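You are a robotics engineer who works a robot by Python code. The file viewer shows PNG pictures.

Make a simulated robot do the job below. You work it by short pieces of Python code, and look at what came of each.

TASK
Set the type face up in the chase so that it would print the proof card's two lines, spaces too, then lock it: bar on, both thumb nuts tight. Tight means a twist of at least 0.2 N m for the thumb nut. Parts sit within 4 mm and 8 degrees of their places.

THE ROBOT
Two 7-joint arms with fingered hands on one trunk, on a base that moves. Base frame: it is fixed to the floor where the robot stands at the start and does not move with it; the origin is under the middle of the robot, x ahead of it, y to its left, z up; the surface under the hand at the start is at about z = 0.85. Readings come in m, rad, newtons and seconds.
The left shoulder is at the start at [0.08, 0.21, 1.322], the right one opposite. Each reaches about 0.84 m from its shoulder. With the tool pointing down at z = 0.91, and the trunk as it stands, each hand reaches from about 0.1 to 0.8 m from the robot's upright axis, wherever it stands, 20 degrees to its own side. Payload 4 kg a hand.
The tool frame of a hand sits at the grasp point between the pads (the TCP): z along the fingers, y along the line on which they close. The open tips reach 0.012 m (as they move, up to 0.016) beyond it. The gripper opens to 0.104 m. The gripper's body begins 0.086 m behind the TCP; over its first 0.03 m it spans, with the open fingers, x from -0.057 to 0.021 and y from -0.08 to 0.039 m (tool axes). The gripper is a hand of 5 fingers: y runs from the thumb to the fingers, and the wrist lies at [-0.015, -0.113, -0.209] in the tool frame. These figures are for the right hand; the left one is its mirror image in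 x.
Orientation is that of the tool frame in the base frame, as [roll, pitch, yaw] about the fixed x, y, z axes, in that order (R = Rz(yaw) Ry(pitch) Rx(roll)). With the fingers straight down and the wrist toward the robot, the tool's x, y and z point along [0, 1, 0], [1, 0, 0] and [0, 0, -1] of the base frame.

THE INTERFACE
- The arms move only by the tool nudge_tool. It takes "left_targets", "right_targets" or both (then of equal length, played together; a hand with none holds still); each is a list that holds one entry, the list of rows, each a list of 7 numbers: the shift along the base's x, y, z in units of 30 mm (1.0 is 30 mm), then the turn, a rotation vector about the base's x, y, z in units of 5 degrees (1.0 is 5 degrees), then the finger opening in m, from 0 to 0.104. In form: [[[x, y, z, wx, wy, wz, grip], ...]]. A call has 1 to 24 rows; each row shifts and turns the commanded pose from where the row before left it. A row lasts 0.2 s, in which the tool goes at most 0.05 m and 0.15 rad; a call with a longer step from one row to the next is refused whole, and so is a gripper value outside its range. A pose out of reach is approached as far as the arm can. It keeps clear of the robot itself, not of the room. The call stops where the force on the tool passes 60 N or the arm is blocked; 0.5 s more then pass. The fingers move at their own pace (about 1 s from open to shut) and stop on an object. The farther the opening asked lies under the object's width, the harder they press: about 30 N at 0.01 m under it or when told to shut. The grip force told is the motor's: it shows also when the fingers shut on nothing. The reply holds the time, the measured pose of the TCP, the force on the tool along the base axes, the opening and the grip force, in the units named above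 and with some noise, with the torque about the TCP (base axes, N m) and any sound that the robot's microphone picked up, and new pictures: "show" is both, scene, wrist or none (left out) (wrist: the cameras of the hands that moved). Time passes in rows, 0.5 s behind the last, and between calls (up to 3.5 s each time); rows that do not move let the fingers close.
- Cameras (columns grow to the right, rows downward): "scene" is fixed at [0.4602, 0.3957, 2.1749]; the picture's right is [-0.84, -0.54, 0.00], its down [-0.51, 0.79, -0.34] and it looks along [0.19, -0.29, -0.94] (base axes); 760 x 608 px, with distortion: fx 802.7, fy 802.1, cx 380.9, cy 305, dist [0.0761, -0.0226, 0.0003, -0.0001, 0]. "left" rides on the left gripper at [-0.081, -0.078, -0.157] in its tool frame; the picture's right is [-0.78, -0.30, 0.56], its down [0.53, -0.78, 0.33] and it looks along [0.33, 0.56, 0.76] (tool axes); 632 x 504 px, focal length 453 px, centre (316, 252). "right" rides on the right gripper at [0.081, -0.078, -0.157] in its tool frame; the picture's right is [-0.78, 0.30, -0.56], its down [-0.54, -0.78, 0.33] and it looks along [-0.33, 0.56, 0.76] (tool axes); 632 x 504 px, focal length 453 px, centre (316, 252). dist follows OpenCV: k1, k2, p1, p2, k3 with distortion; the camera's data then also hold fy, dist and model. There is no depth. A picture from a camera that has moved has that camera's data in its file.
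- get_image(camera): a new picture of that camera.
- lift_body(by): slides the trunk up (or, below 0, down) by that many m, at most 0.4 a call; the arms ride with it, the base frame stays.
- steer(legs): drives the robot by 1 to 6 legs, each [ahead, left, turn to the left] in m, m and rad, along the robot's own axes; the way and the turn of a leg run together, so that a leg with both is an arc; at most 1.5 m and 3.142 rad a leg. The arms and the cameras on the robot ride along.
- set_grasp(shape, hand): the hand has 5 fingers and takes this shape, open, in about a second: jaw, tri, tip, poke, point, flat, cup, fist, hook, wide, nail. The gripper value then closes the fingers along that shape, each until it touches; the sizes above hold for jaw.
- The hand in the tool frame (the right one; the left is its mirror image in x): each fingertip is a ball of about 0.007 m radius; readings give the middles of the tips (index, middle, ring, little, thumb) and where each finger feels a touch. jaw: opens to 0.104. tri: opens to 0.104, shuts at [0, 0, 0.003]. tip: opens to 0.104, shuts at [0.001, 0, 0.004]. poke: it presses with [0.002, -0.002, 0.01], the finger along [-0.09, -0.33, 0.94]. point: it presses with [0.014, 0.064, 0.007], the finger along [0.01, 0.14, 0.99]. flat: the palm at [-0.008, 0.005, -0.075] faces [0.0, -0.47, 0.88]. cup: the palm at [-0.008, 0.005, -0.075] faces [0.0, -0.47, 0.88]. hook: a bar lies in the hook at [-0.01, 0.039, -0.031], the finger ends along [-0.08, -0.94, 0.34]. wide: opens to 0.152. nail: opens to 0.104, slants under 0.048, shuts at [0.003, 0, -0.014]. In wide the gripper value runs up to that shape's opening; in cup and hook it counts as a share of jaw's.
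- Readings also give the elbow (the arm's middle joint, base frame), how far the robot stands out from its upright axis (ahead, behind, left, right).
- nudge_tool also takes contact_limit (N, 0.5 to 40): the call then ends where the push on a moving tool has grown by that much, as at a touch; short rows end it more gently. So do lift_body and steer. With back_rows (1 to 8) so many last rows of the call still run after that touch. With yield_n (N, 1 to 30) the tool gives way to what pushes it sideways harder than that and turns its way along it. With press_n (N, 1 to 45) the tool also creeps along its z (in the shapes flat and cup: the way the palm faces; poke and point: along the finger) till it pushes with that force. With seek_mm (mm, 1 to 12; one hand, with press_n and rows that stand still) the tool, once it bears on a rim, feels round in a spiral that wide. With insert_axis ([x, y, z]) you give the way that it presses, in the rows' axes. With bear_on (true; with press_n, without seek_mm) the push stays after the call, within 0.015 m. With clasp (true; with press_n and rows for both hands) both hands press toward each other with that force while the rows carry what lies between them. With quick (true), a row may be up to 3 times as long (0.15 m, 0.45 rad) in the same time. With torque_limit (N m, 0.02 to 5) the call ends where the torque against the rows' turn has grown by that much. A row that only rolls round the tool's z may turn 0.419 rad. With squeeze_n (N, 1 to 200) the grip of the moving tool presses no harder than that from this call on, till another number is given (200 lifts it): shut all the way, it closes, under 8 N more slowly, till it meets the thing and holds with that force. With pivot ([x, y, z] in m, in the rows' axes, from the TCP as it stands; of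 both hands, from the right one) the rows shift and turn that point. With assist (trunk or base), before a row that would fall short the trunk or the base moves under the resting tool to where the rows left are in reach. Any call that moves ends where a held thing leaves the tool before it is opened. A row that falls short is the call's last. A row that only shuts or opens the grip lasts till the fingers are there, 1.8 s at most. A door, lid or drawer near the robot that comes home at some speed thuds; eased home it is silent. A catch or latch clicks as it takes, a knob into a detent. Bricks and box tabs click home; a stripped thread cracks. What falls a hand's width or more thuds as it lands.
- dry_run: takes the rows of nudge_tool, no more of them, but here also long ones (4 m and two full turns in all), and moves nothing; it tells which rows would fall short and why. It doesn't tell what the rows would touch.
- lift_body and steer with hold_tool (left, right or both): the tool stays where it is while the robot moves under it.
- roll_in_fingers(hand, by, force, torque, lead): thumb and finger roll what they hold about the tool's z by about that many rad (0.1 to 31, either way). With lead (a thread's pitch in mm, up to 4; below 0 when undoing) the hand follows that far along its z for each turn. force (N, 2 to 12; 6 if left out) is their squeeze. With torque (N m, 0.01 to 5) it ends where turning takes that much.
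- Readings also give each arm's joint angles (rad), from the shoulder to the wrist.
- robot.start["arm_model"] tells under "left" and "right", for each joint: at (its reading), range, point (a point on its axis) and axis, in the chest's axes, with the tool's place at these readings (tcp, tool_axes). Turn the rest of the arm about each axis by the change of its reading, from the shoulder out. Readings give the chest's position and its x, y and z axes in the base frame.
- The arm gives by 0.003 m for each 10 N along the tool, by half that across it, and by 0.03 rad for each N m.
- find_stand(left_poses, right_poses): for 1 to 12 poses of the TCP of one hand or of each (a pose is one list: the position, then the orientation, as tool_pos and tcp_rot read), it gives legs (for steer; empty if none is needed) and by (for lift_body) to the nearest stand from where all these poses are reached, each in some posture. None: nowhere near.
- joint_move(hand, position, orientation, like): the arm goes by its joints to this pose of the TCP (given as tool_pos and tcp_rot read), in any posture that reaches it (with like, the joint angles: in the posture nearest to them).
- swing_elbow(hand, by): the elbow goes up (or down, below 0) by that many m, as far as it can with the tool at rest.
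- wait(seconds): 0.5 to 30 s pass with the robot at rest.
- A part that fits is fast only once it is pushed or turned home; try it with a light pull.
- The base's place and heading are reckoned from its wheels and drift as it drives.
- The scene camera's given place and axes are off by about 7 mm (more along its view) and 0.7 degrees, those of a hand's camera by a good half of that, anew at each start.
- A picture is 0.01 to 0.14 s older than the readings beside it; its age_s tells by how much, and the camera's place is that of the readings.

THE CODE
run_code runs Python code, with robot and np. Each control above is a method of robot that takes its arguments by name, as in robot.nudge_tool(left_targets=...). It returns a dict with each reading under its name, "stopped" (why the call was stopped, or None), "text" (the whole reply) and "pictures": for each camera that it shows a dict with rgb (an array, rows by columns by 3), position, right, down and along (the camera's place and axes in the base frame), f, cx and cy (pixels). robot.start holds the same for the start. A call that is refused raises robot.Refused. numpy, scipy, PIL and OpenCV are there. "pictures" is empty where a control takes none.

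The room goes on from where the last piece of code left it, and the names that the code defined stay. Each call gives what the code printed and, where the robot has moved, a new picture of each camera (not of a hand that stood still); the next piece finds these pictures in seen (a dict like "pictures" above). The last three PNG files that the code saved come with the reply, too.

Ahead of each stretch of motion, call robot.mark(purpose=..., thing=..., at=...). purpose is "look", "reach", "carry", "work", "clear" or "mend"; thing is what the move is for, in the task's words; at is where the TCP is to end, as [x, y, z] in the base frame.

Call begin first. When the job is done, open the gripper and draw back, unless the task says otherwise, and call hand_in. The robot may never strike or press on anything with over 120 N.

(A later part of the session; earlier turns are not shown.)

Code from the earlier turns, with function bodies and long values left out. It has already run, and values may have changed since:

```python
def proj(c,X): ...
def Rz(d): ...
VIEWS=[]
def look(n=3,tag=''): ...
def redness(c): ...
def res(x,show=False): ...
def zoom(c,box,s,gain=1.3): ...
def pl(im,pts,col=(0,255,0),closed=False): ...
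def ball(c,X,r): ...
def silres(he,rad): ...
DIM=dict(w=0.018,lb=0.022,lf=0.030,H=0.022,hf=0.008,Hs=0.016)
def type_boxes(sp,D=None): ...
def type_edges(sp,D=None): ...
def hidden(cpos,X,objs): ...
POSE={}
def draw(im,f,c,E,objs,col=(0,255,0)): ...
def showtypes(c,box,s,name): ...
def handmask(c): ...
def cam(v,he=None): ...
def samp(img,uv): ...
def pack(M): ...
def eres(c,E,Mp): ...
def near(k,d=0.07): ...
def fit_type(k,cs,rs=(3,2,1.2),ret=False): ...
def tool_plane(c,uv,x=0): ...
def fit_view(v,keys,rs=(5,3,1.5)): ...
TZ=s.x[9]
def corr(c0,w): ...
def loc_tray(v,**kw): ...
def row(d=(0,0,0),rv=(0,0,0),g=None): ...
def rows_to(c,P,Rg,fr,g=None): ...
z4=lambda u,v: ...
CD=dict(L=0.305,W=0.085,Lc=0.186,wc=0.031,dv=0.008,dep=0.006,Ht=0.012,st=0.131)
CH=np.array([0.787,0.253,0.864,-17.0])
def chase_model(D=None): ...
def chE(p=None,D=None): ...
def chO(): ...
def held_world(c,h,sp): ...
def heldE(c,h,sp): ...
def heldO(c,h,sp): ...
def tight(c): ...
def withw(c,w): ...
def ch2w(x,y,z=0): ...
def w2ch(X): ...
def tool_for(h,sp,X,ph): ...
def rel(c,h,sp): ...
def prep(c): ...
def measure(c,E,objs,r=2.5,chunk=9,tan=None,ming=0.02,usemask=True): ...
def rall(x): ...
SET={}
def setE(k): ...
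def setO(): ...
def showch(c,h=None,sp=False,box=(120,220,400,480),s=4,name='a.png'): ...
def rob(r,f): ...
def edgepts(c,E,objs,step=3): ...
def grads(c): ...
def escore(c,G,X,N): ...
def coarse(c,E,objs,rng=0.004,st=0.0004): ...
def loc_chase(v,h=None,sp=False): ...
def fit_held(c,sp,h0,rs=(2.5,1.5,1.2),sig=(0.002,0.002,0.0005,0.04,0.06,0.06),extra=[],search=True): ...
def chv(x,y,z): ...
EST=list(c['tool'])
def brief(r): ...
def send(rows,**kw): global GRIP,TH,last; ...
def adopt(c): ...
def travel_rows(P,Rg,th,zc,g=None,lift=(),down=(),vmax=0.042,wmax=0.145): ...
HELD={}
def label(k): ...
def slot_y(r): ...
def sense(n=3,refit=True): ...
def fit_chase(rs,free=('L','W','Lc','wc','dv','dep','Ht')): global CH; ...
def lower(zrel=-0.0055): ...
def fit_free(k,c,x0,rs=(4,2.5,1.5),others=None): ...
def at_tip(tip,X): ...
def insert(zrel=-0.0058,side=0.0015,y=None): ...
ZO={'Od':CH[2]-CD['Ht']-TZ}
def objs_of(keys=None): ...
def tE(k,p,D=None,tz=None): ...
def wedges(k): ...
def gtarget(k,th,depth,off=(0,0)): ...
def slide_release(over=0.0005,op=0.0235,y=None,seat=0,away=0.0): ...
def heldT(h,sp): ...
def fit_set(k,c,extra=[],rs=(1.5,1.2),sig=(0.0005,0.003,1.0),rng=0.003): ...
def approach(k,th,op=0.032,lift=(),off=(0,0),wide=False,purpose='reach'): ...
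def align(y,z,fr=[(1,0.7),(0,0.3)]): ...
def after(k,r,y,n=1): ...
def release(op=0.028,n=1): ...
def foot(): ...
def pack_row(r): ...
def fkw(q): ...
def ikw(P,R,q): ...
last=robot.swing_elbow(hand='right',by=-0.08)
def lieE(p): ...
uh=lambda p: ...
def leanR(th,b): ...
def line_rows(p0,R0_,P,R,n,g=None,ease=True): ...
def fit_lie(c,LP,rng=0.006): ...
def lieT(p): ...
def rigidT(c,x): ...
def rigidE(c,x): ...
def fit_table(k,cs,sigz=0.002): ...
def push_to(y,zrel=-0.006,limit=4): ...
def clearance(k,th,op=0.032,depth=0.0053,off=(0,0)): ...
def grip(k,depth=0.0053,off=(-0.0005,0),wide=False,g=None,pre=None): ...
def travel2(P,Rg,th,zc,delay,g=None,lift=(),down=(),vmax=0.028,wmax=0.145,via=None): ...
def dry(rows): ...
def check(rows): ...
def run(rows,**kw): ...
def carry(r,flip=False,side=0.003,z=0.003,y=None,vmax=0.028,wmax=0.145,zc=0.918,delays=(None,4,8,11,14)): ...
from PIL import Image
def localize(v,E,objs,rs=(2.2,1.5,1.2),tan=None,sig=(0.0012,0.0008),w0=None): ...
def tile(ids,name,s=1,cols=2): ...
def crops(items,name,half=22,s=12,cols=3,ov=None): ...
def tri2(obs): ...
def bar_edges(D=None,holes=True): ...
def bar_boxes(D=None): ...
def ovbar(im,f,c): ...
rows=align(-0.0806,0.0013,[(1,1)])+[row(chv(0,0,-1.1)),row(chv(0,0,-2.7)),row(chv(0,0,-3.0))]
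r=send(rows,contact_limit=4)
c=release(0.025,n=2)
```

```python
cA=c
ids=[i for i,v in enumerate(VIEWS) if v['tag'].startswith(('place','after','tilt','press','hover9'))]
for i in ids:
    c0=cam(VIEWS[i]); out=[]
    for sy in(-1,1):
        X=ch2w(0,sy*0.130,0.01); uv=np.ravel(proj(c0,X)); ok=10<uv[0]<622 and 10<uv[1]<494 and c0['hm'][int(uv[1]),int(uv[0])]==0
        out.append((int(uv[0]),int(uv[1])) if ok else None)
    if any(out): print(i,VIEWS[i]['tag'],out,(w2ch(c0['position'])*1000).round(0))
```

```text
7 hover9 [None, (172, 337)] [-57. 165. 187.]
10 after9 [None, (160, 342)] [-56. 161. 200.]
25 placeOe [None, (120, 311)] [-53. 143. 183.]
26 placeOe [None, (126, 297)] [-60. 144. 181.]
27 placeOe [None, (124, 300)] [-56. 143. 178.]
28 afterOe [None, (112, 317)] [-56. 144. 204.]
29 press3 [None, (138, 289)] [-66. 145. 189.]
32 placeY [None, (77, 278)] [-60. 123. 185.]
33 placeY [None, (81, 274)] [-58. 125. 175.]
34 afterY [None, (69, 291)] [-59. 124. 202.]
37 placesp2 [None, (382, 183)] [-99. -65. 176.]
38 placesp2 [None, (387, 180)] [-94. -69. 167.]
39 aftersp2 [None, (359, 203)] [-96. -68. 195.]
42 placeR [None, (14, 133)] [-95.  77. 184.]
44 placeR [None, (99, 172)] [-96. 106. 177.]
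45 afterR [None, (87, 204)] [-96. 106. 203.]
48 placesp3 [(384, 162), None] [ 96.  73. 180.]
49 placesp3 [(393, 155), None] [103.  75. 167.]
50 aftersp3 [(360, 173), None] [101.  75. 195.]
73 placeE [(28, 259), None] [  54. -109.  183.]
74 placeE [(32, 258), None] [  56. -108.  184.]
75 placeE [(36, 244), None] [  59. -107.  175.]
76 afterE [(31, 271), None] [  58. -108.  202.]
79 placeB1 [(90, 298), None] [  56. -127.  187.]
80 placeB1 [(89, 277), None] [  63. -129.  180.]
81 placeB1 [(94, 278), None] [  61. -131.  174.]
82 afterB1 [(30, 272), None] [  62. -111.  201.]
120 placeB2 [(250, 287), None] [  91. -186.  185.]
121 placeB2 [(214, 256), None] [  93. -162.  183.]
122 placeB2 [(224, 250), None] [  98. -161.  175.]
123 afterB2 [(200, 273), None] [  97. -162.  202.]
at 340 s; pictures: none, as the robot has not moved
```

```python
def loc_plain(v,keys=()):
    ob=chO()+setO()
    return localize(v,np.concatenate([chE()]+[setE(k) for k in keys]),ob)
CS={}
for i in(7,28,32,39,45,50,79,82,120,123):
    try: CS[i]=loc_plain(VIEWS[i])
    except Exception as e: print(i,e)
ST=dict(y=0.130,h=0.020,r=0.003)
def stud_edges(sy,ST=ST):
    t=np.linspace(0,2*np.pi,13); E=[]
    for z in(0,ST['h']):
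        q=[ch2w(ST['r']*np.cos(a),sy*ST['y']+ST['r']*np.sin(a),z) for a in t]; E+=[[q[k],q[k+1]] for k in range(12)]
    return np.array(E)
def ovst(im,f,c):
    for sy in(1,-1): draw(im,f,c,stud_edges(sy),[])
it=[(CS[i],np.ravel(proj(CS[i],ch2w(0,sy*0.13,0.01)))) for i,sy in((7,1),(28,1),(39,1),(45,1),(50,-1),(79,-1),(82,-1),(120,-1),(123,-1))]
crops(it,'a.png',half=24,s=10,ov=ovst)
```

```text
loc n 123 mad 0.07 dtool [-0.5 -1.   0.6] drot [-0.01  0.01 -0.01]
  loc n 135 mad 0.09 dtool [ 0.1  1.  -1.2] drot [ 0.01 -0.01 -0.02]
  loc n 137 mad 0.04 dtool [-0.1  0.2 -0.9] drot [0. 0. 0.]
  loc n 185 mad 0.23 dtool [0.4 1.2 0.2] drot [ 0.   -0.    0.03]
  loc n 164 mad 0.11 dtool [-0.3  1.1 -0.3] drot [0.01 0.01 0.01]
  loc n 195 mad 0.1 dtool [-0.4 -0.7 -0.2] drot [0.   0.   0.02]
  loc n 140 mad 0.17 dtool [-1.2  0.6 -0. ] drot [-0.01  0.   -0.  ]
  loc n 162 mad 0.09 dtool [-1.4  2.2 -0.3] drot [0.   0.01 0.  ]
  loc n 80 mad 0.07 dtool [-1.1  1.4 -1.2] drot [0.01 0.   0.03]
  loc n 142 mad 0.1 dtool [-0.7  2.4  0.2] drot [ 0.01 -0.   -0.01]
at 340 s; pictures: a.png
```

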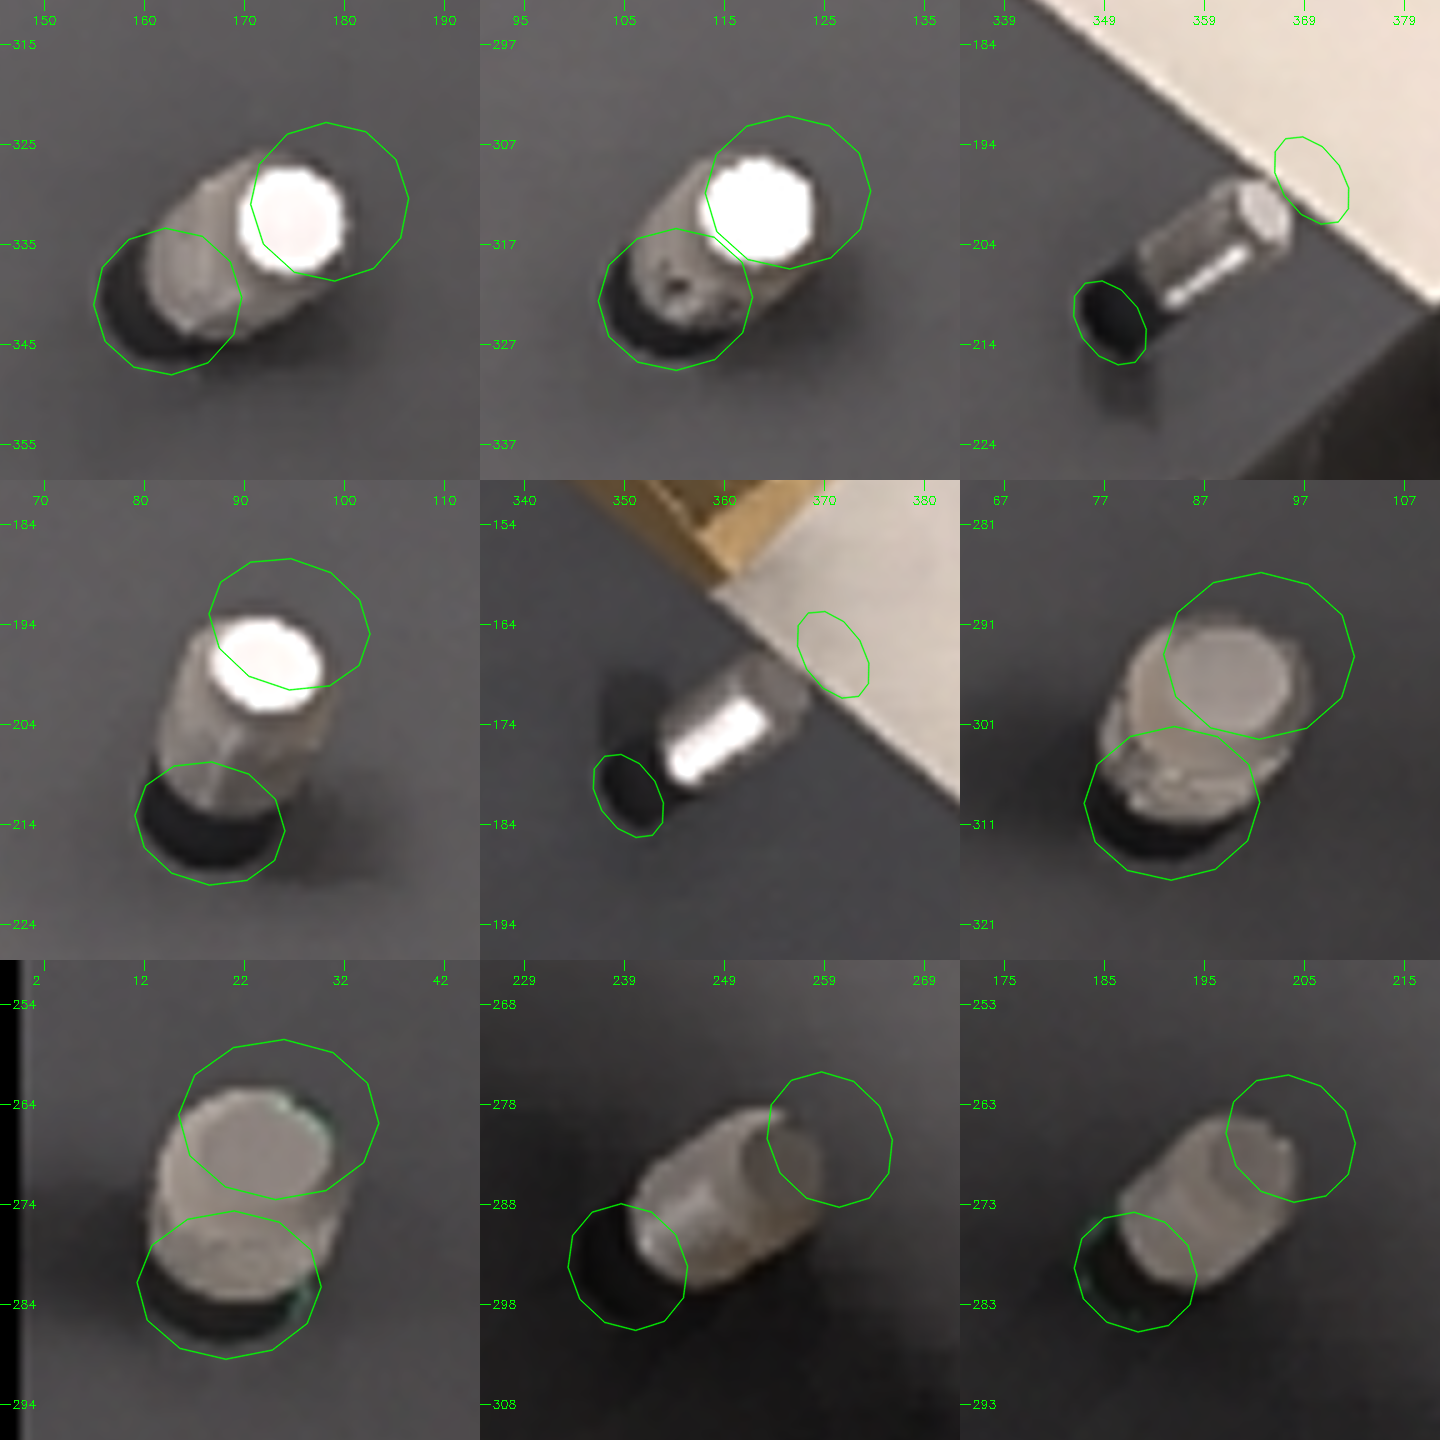

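```python
sl,e=tri2([(CS[7],(174.7,332.5)),(CS[28],(118.2,313.6)),(CS[39],(365.2,200.6)),(CS[45],(92.3,198.0))]); print(w2ch(sl)*1000,e)
sr,e=tri2([(CS[50],(366,170.2)),(CS[79],(89.5,296.3)),(CS[82],(23.8,268.6)),(CS[120],(254.8,284.8)),(CS[123],(200.5,269.5))]); print(w2ch(sr)*1000,e)
fit_table('Od',[tight(CS[120]),tight(CS[123])],sigz=0.001)
print(POSE['Od'],ZO['Od']+TZ,w2ch(np.r_[POSE['Od'][:2],0.85])*1000)
showtypes(CS[123],(30,180,160,300),7,'a.png')
th=POSE['Od'][2]+180; P,R=gtarget('Od',th,0.004); print(P,dry(travel_rows(P+[0,0,0.02],R,th,0.912,0.031,down=(0.008,))+[row((0,0,-0.02))]))
```

```text
[  0.09646927 130.21307343  15.67821148] [-0.3 -0.   0.2  0.1  0.1 -0.   0.   0. ]
[  -0.02901497 -130.177181     15.72083459] [ 0.4 -0.3  0.6  0.8  0.1  0.3 -0.2 -0.7 -0.7 -0.4]
  table fit Od [  0.7345   0.0804 -36.2186   0.8504] 116 0.12
[  0.73450117   0.08041963 -36.21857846] 0.8504294235811941 [   4.53401927 -175.10272831  -15.85759253]
[0.73427504 0.08095709 0.87162942] every row is in reach
at 340 s; pictures: scene, a.png
```

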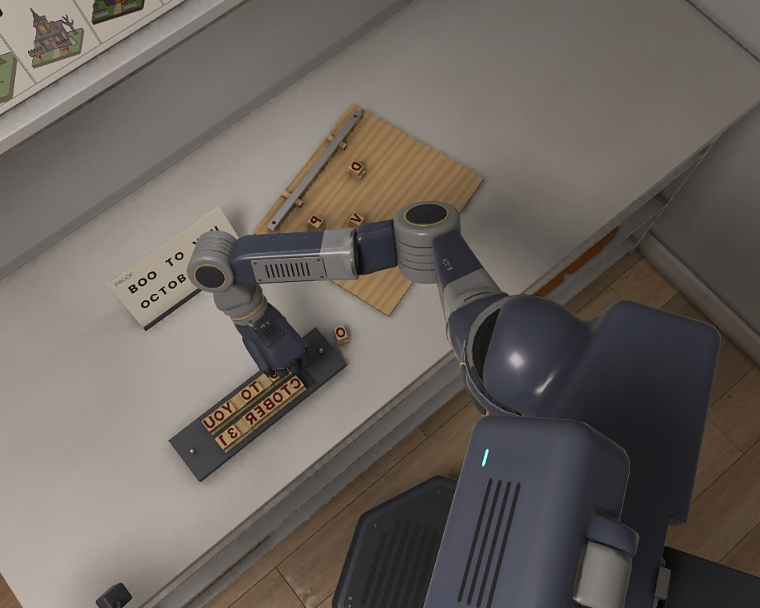

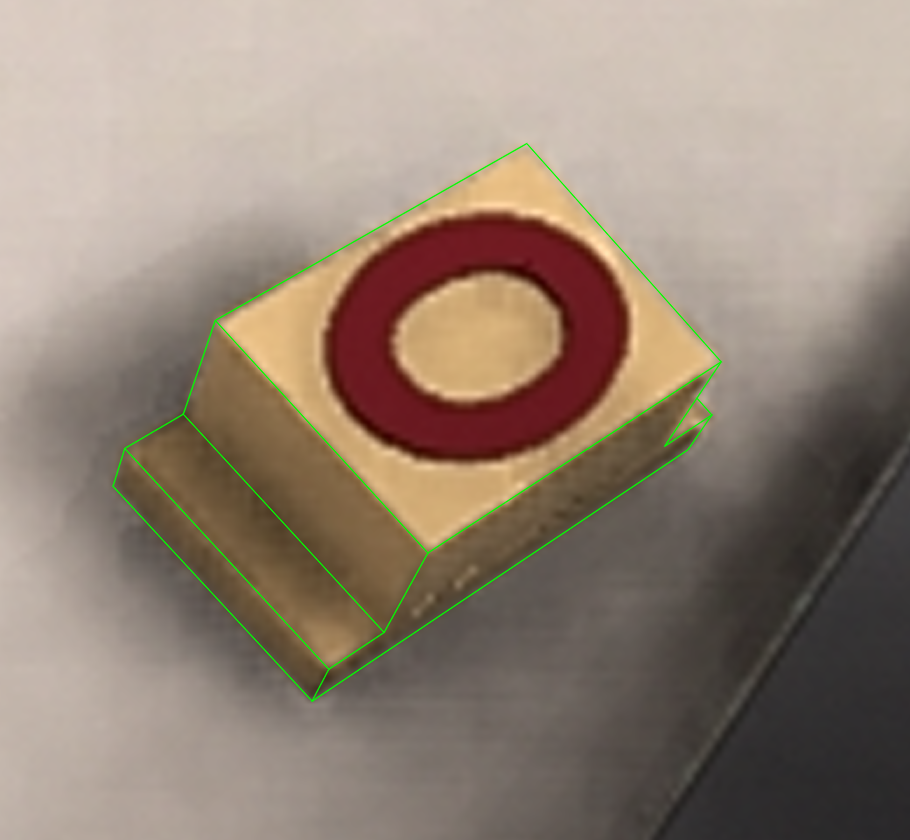

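```python
th=POSE['Od'][2]+180; P,R=gtarget('Od',th,0.004)
robot.mark(purpose='mend',thing='type O',at=P.round(4).tolist())
P[2]=TZ+ZO['Od']+DIM['H']+0.0185
run(travel_rows(P,R,th,0.911,0.031,down=(0.008,),vmax=0.035))
v=look(3,'hoverOd2'); c=localize(v,np.concatenate([chE(),wedges('Od')]),chO()+setO()+objs_of()); adopt(c)
fit_table('Od',[tight(c)],sigz=0.0003)
im,f=zoom(c,(160,230,460,490),4,1.5); ob=chO()+objs_of(); draw(im,f,c,wedges('Od'),ob); draw(im,f,c,chE(),ob); Image.fromarray(im).save('a.png')
```

```text
t 341.5 F [0.4, 0.3, 0.2] w 0.0313 gf 0.1 stop None q [1.28, 0.91, -1.57, 1.31, 1.46, -1.77, -2.15]
  loc n 46 mad 0.13 dtool [-1.8  0.   0.7] drot [0.   0.01 0.01]
  moved-vs-told [ 0.6 -1.1  0.7] [ 0.25 -0.11 -0.21]
  table fit Od [  0.7345   0.0805 -36.422    0.8504] 48 0.09
at 341 s; pictures: scene, right, a.png
```

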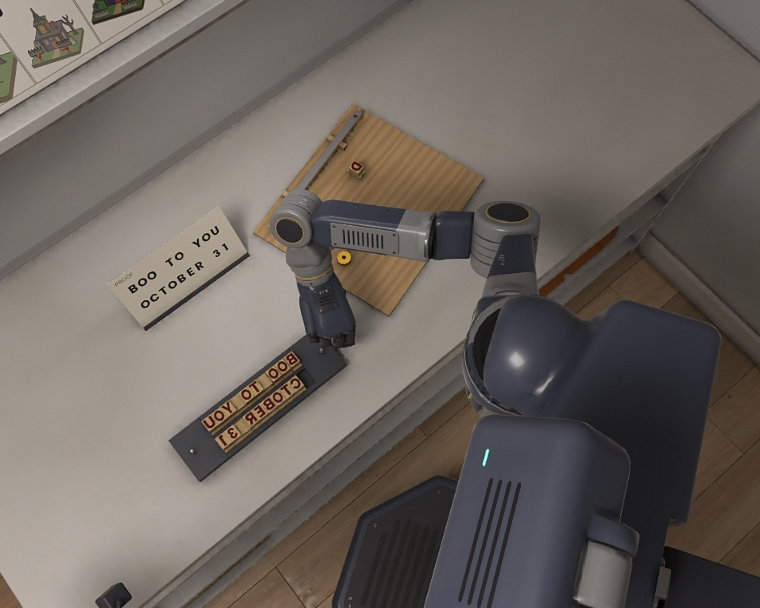

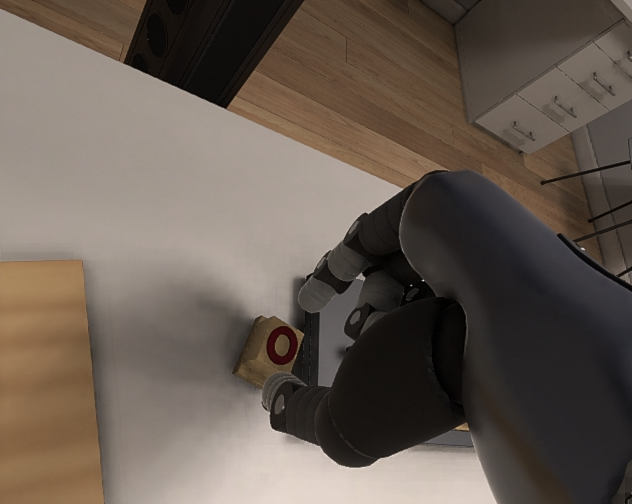

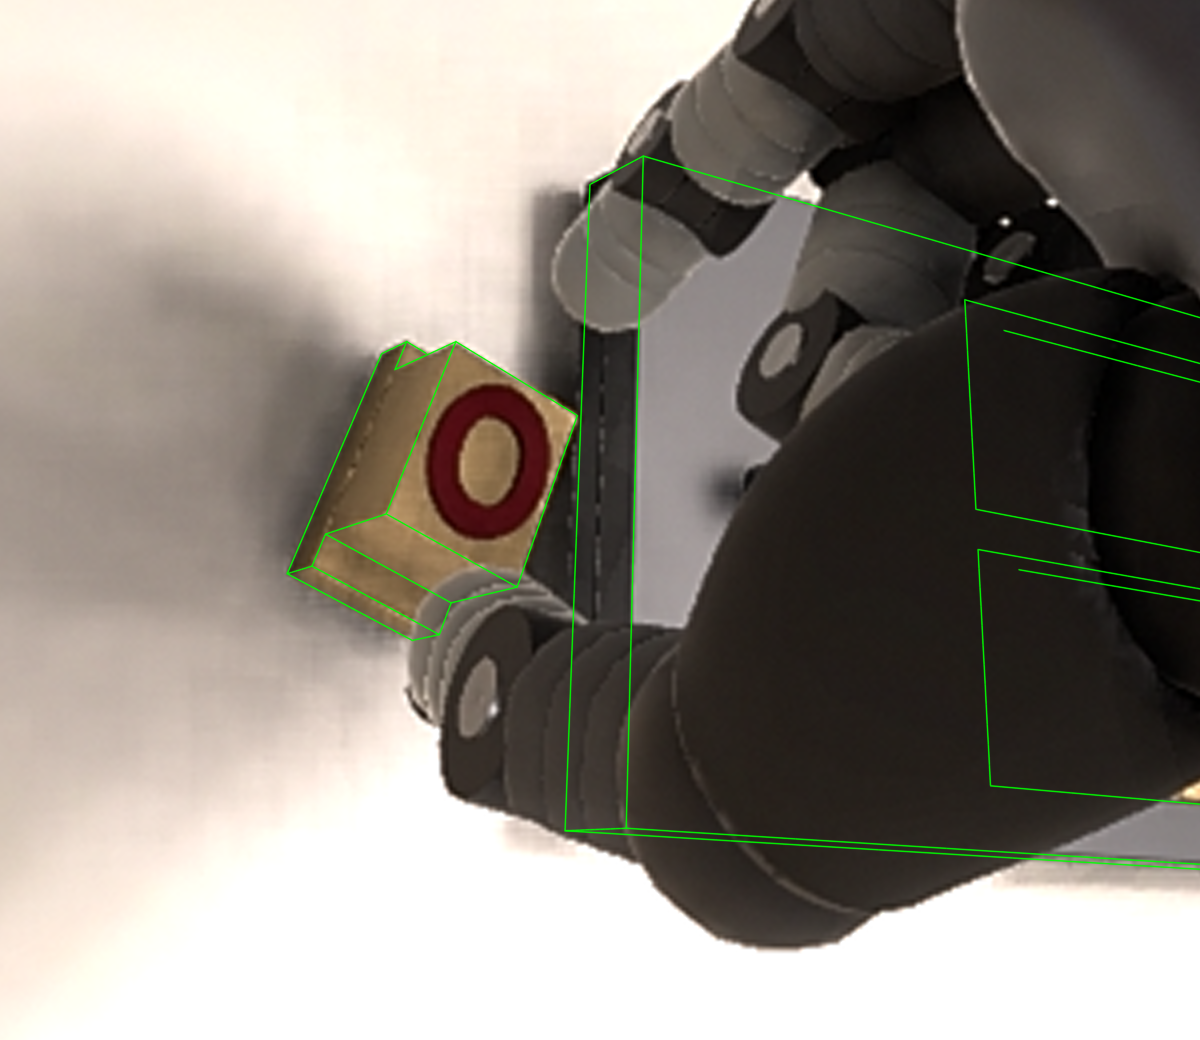

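```python
grip('Od',depth=0.0041,off=(0,0),g=0.0155)
c=carry(1,True,side=0.0,z=0.0065,y=-0.0850,zc=0.913)
showch(c,HELD['h'],False,(140,200,420,490),4,'b.png')
```

```text
t 343.6 F [0.3, 0.8, 0.6] w 0.0175 gf 4.7 stop None q [1.26, 0.88, -1.59, 1.26, 1.44, -1.74, -2.19]
  > right_mean force: [0.1, -0.03, 0.01]
  tips [-0.0001  0.0156  0.0046] [-0.0001 -0.0184  0.0029] [[-0.0005, 0.0096, 0.0041], None, None, None, [-0.0002, -0.0112, 0.0028]]
  held [ 0.4 -1.2 -0.6] [ 0.6  0.2 -1.2] n 39 mad 0.07
  path None 10
  t 346.0 F [0.3, 0.1, -0.6] w 0.0174 gf 5.2 stop None q [0.93, 0.96, -1.62, 1.28, 1.54, -1.73, -2.14]
  tips [-0.0001, 0.0156, 0.0046] [-0.0001, -0.0184, 0.0029] elbow [0.632, -0.0483, 1.1526]
  loc n 199 mad 0.17 dtool [-1.8  2.  -1. ] drot [0.01 0.01 0.  ]
  moved-vs-told [ 0.1  1.  -1. ] [-0.25 -0.03  0.04]
  held [ 0.4 -1.3 -0.6] [ 0.3  0.3 -1.1] n 37 mad 0.09
  set Oc [ 17.99 -63.17   0.39] n 33 mad 0.18 score 0.34
  set B2 [ 18.32 -82.18   0.65] n 45 mad 0.11 score 0.32
  set T2 not seen
  set C not seen
  foot in chase mm [-18.45 -84.13   5.47] rot [-0.4  0.2 -0.1]
at 346 s; pictures: scene, right, b.png
```

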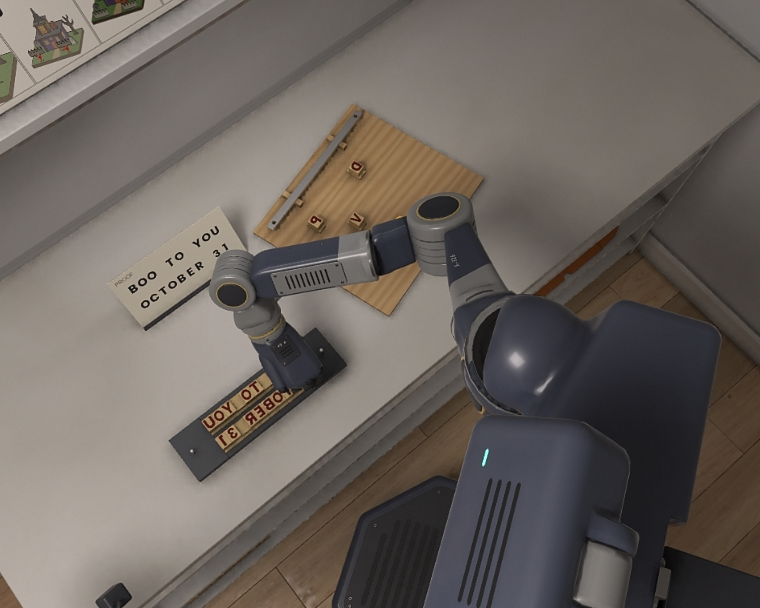

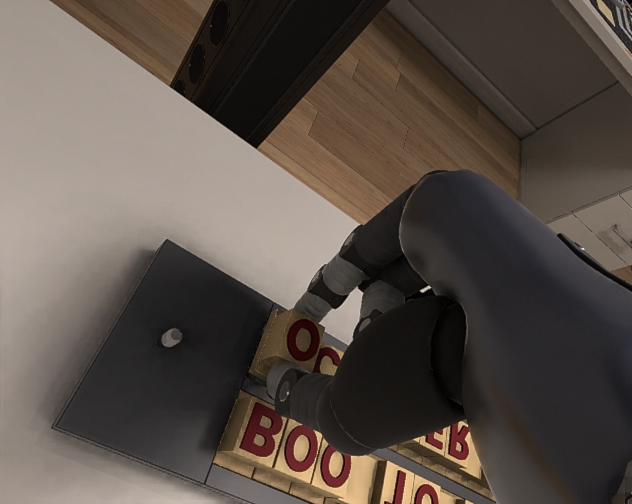

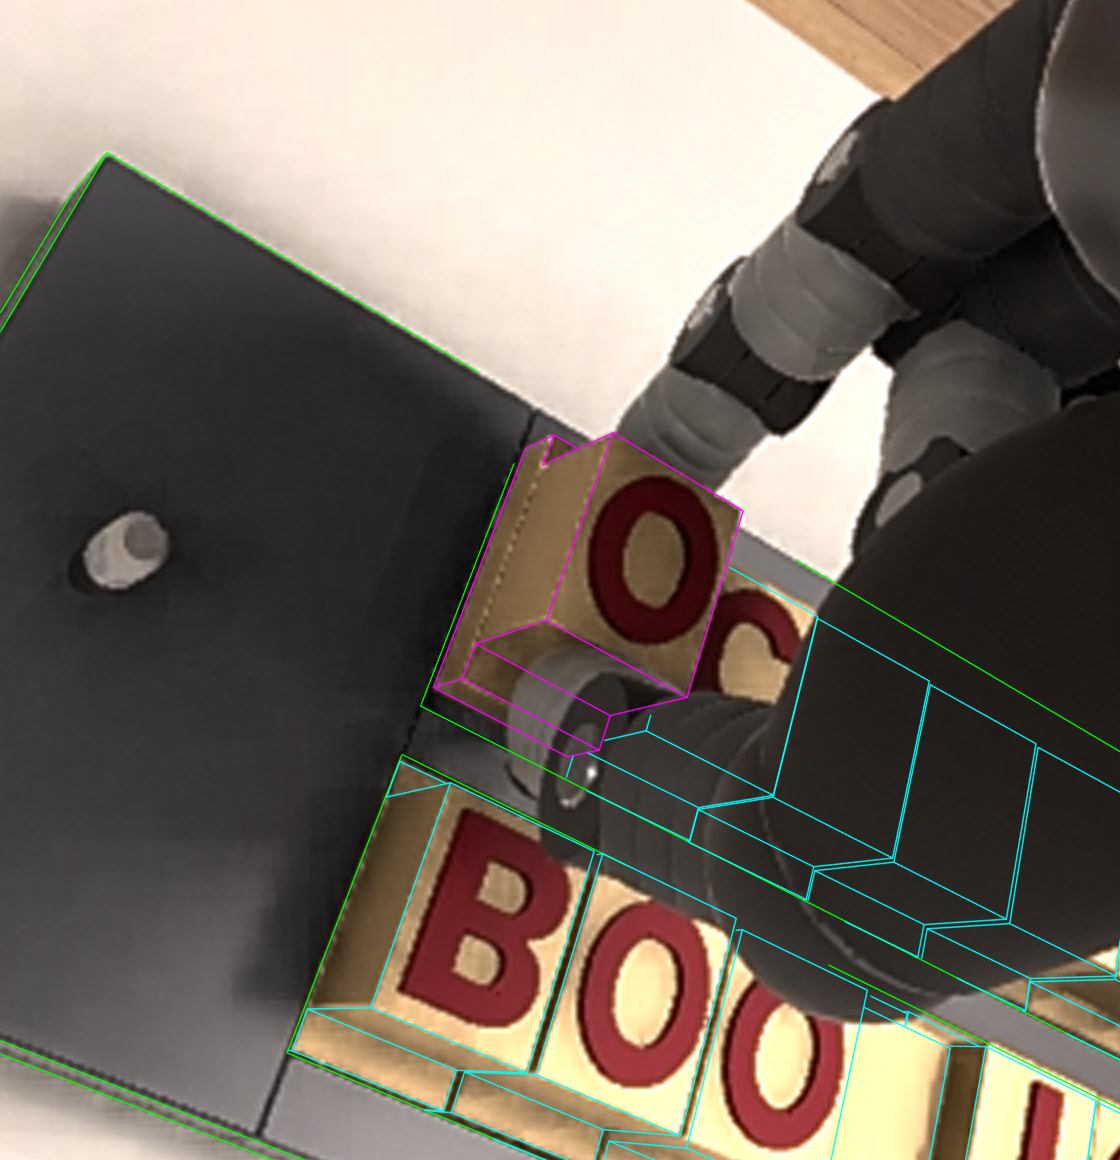

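```python
rows=align(-0.0810,0.0013,[(0.5,0.7),(0.5,0.3)])+[row(chv(0,0,-1.2)),row(chv(0,0,-1.3)),row(chv(0,0,-1.0))]
r=send(rows,contact_limit=3)
c=sense(3,False); fit_free('B2',c,np.r_[SET['B2'][:2],-0.0072,0,0,0])
showch(c,HELD['h'],False,(190,280,370,490),6,'b.png'); print(last['right_touch'])
```

```text
t 347.5 F [-0.2, 1.2, 0.7] w 0.018 gf 5.4 stop None q [0.92, 0.95, -1.62, 1.27, 1.52, -1.71, -2.15]
  loc n 206 mad 0.17 dtool [-0.6  0.8 -0.3] drot [0.   0.01 0.04]
  moved-vs-told [0.1 0.2 0.4] [-0.   -0.17 -0.17]
  held [ 0.9 -1.  -0.7] [1.3 0.7 1.2] n 34 mad 0.08
  foot in chase mm [-18.46 -81.35  -1.78] rot [-0.3 -1.2 -2.5]
B2 [ 18.4 -82.2  -7. ] [0.2 0.1 0.8] 45 0.1311338862884244
[[0.0012, 0.011, 0.0043], None, None, None, [0.0007, -0.0115, 0.0025]]
at 347 s; pictures: scene, right, b.png
```

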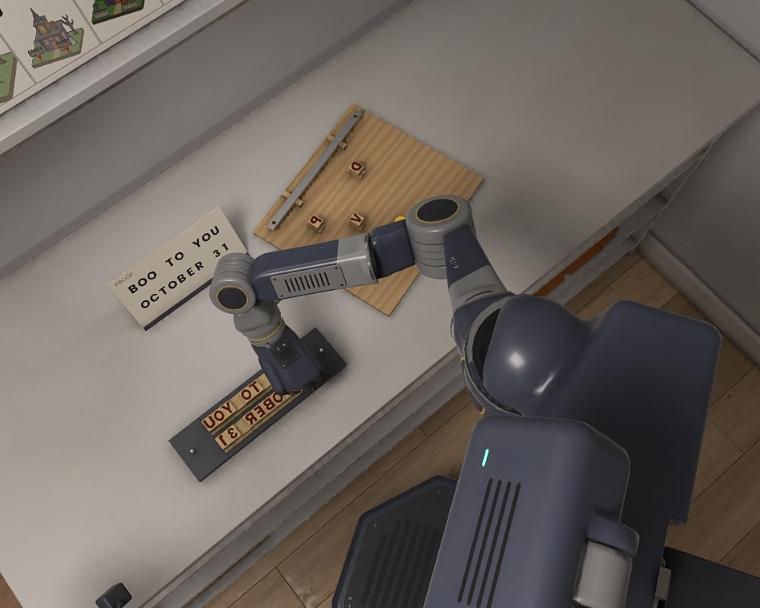

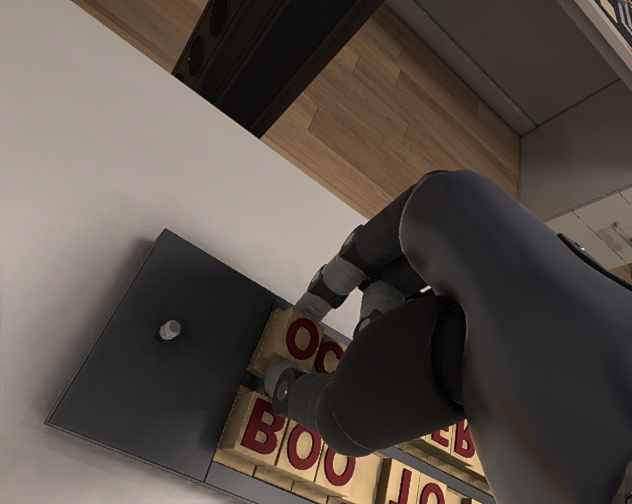

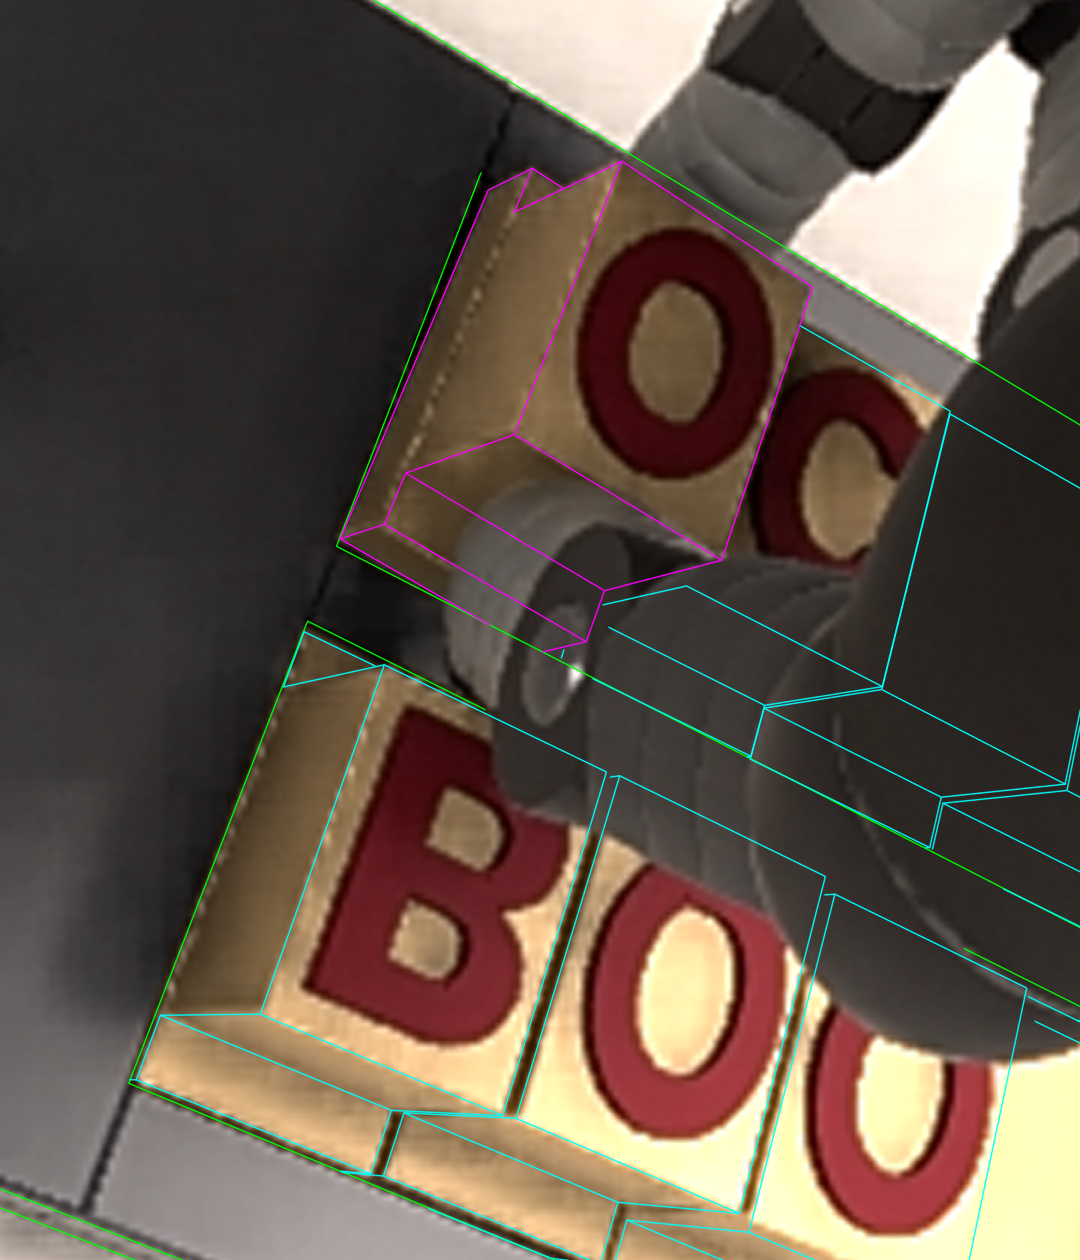

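```python
robot.mark(purpose='clear',thing='type O',at=(EST[0]+[0,0,0.016]).round(4).tolist())
rows=[row(chv(0,0,-0.7),(0,0,np.radians(1.5))),row(chv(-0.3,0,0),g=0.0242),row(g=0.0242),row(chv(0,0,5),g=0.0242),row(chv(0,0,11),g=0.0242)]
send(rows)
c=after('Od',1,-0.0814,1)
for tilt in(-0.15,0,0.15): fit_free('Od',c,np.r_[SET['Od'][:2],-0.0072+abs(tilt)*0.015,0,tilt,0])
fit_free('B2',c,np.r_[SET['B2'][:2],-0.0072,0,0,0])
showch(c,None,False,(180,280,370,490),6,'b.png')
```

```text
t 349.5 F [0.1, -0.6, -0.6] w 0.0262 gf 0.1 stop None q [0.92, 0.97, -1.6, 1.3, 1.54, -1.75, -2.14]
  loc n 224 mad 0.18 dtool [-1.1  1.4  0.5] drot [-0.    0.01  0.06]
  moved-vs-told [-0.1 -0.4 -0.1] [-0.04 -0.03  0.02]
  set Od [-18.82 -80.83   0.36] n 29 mad 0.12 score 0.24
Od [-18.9 -81.3  -3.9] [1.9 0.4 0.7] 29 0.15498672756900894
Od [-19.  -80.5  -7.4] [0.7 0.2 0.1] 26 0.10737911998224367
Od [-17.7 -81.7  -3.8] [1.1 4.1 1.5] 26 0.2096525587766667
B2 [ 19.  -82.   -5.9] [-0.5 -1.5 -3.5] 39 0.21193246134183638
at 349 s; pictures: scene, right, b.png
```

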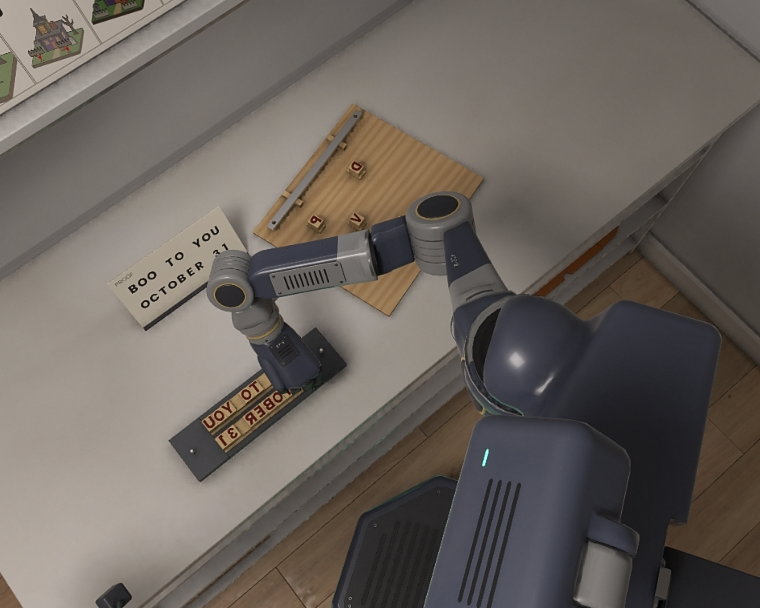

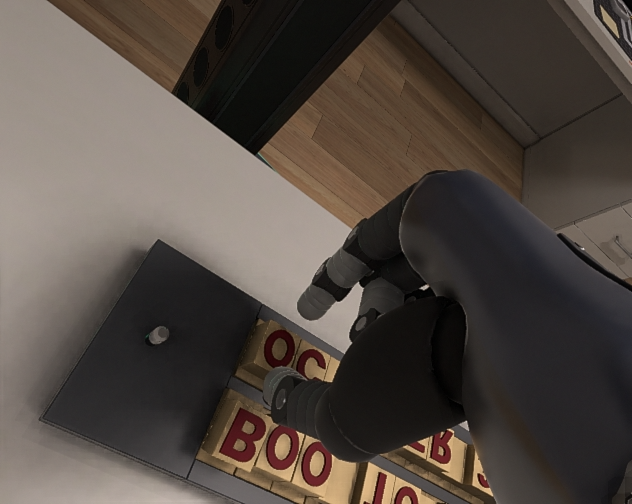

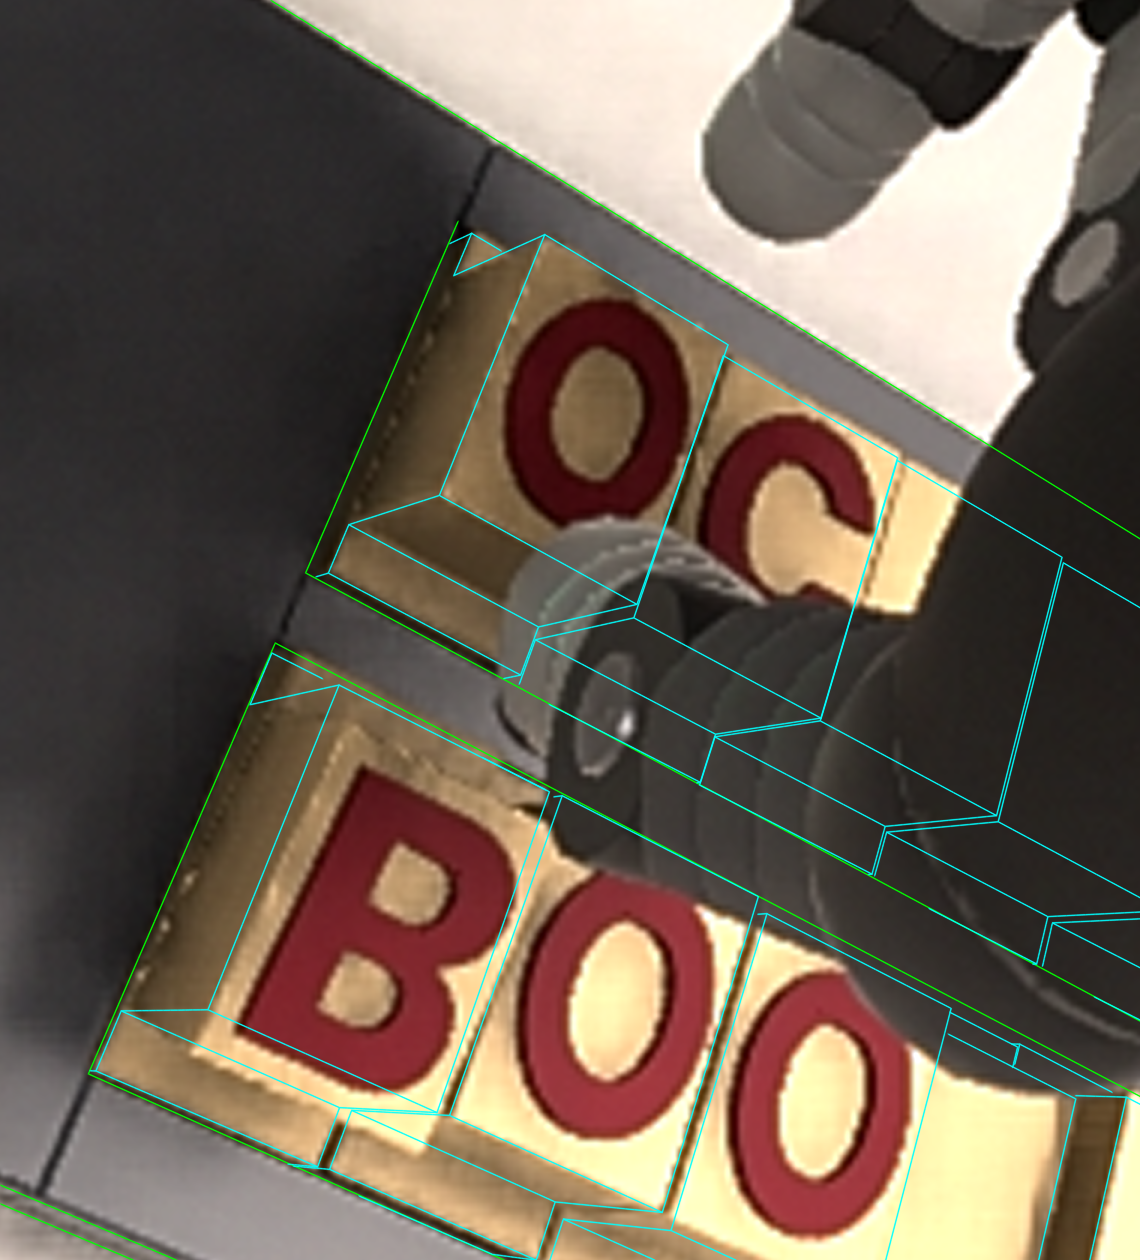

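```python
v=look(4,'tiltB2'); keep=SET.pop('B2'); c=localize(v,np.concatenate([chE()]+[setE(j) for j in SET]),chO()+setO()+[(Rz(CH[3]),ch2w(keep[0],keep[1],-CD['dep']),type_boxes(False))]); SET['B2']=keep; adopt(c)
res_=[fit_free('B2',c,np.array([0.018,-0.082,-0.0072+abs(t)*0.015,0,t,0])) for t in(0.12,0.17,0.22)]
ims=[]
for x,E,ob in res_[1:]:
    im,f=zoom(c,(185,305,305,490),6,1.5); draw(im,f,c,chE(),ob); draw(im,f,c,E,ob,(0,255,255)); ims.append(im)
Image.fromarray(np.hstack(ims)).save('a.png')
t4=np.array([0,-0.0203,0.003]); print(w2ch(EST[0]+EST[1]@t4)*1000,last['right_fingertips'])
```

```text
loc n 224 mad 0.18 dtool [-1.1  1.4  0.6] drot [-0.    0.01  0.06]
  moved-vs-told [ 0. -0.  0.] [-0.  0. -0.]
B2 [ 17.4 -82.   -5.1] [ 0.1 10.1  0.3] 43 0.10847962361413728
B2 [ 17.4 -82.1  -4.9] [ 0.1 10.1  0.3] 43 0.11357656274654002
B2 [ 17.4 -82.2  -4.8] [ 0.  10.2  0.3] 42 0.10435965753892977
[  0.15520046 -80.61631227  31.58216058] [[0.0003, 0.0192, 0.004], [-0.0082, -0.0028, -0.0543], [-0.0241, -0.0059, -0.0626], [-0.0371, -0.0076, -0.0674], [0.0006, -0.0207, 0.0033]]
at 349 s; pictures: a.png
```

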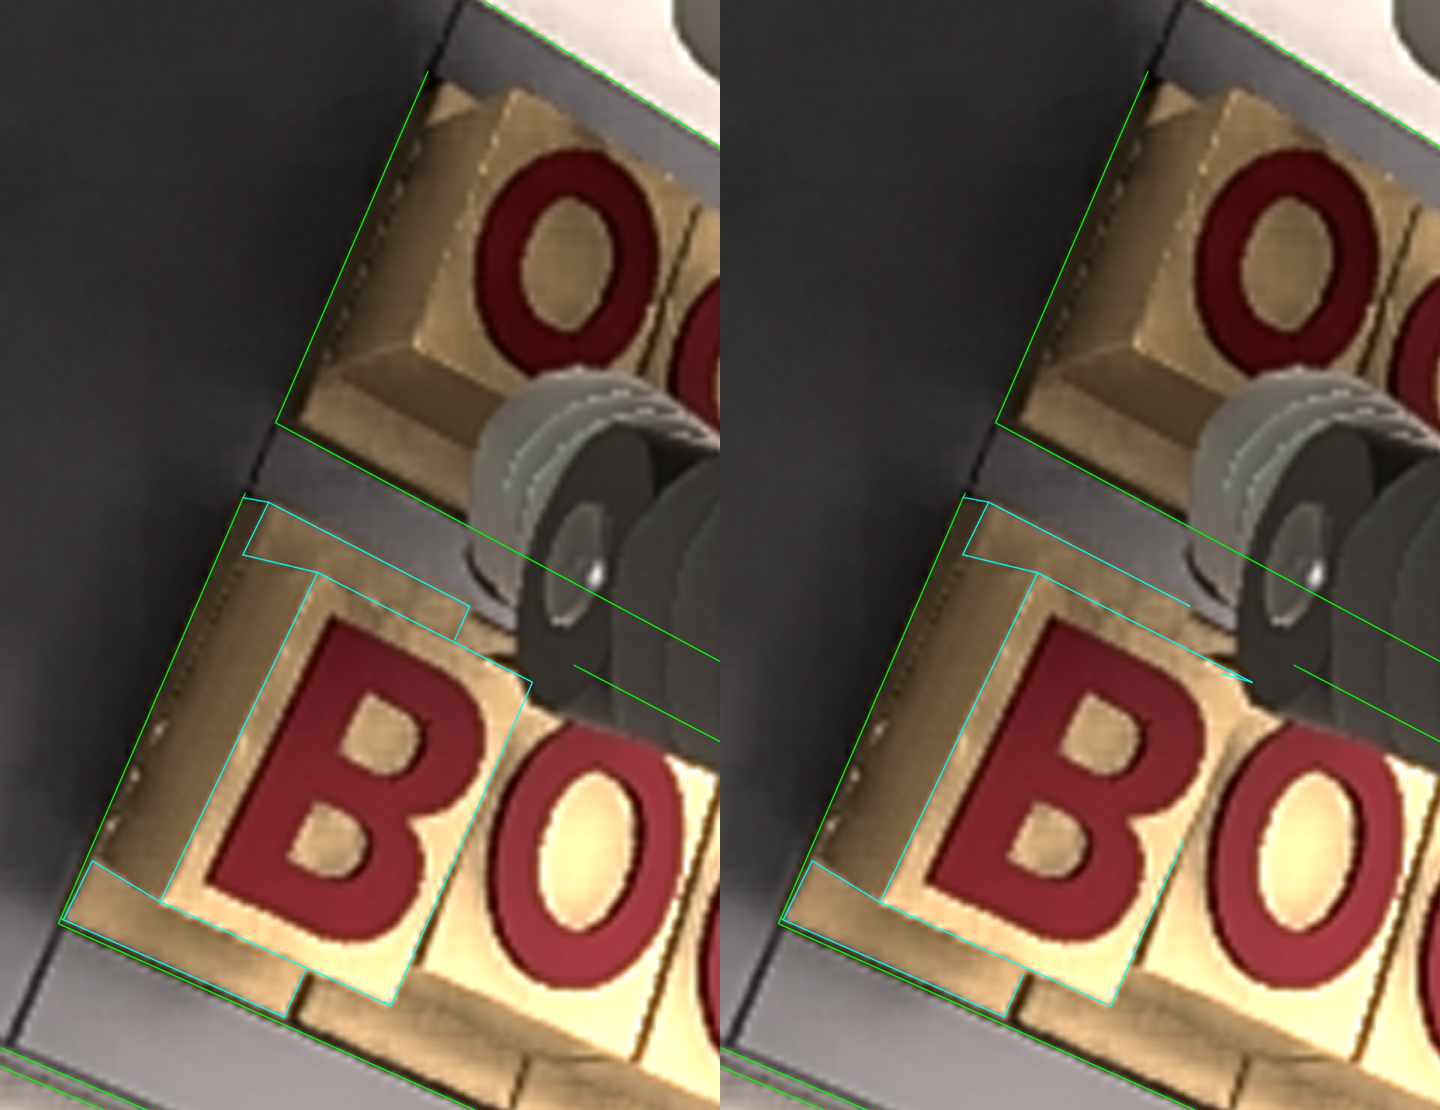

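```python
R=EST[1]; P=ch2w(0.0125,-0.0820,0.0238)-R@t4
robot.mark(purpose='mend',thing='type B',at=P.round(4).tolist())
d=P-EST[0]; dz=d[2]
r=send([row(d*[0.6,0.6,0]),row(d*[0.4,0.4,0.15]),row((0,0,dz*0.4)),row((0,0,dz*0.3)),row((0,0,dz*0.15))],contact_limit=4)
v=look(3,'pressB'); c=loc_chase(v); adopt(c)
print(w2ch(EST[0]+R@t4)*1000)
fit_free('B2',c,np.r_[SET['B2'][:2],-0.0072,0,0,0]); fit_free('Od',c,np.r_[SET['Od'][:2],-0.0072,0,0,0])
showch(c,None,False,(180,260,370,480),6,'a.png')
```

```text
t 350.8 F [0.6, -0.2, 3.7] w 0.025 gf 0.0 stop None q [0.9, 0.97, -1.59, 1.24, 1.53, -1.75, -2.19]
  loc n 248 mad 0.15 dtool [-1.2  0.4 -0. ] drot [-0.01  0.03  0.02]
  moved-vs-told [-0.2  0.8  1. ] [-0.03 -0.01  0.01]
[ 12.02061301 -81.28455415  24.81449573]
B2 [ 17.8 -82.2  -6.9] [0.6 0.  0.3] 35 0.12475818016392931
Od [-19.4 -80.5  -7.6] [0.1 0.7 0. ] 31 0.22611652819527664
at 351 s; pictures: scene, right, a.png
```

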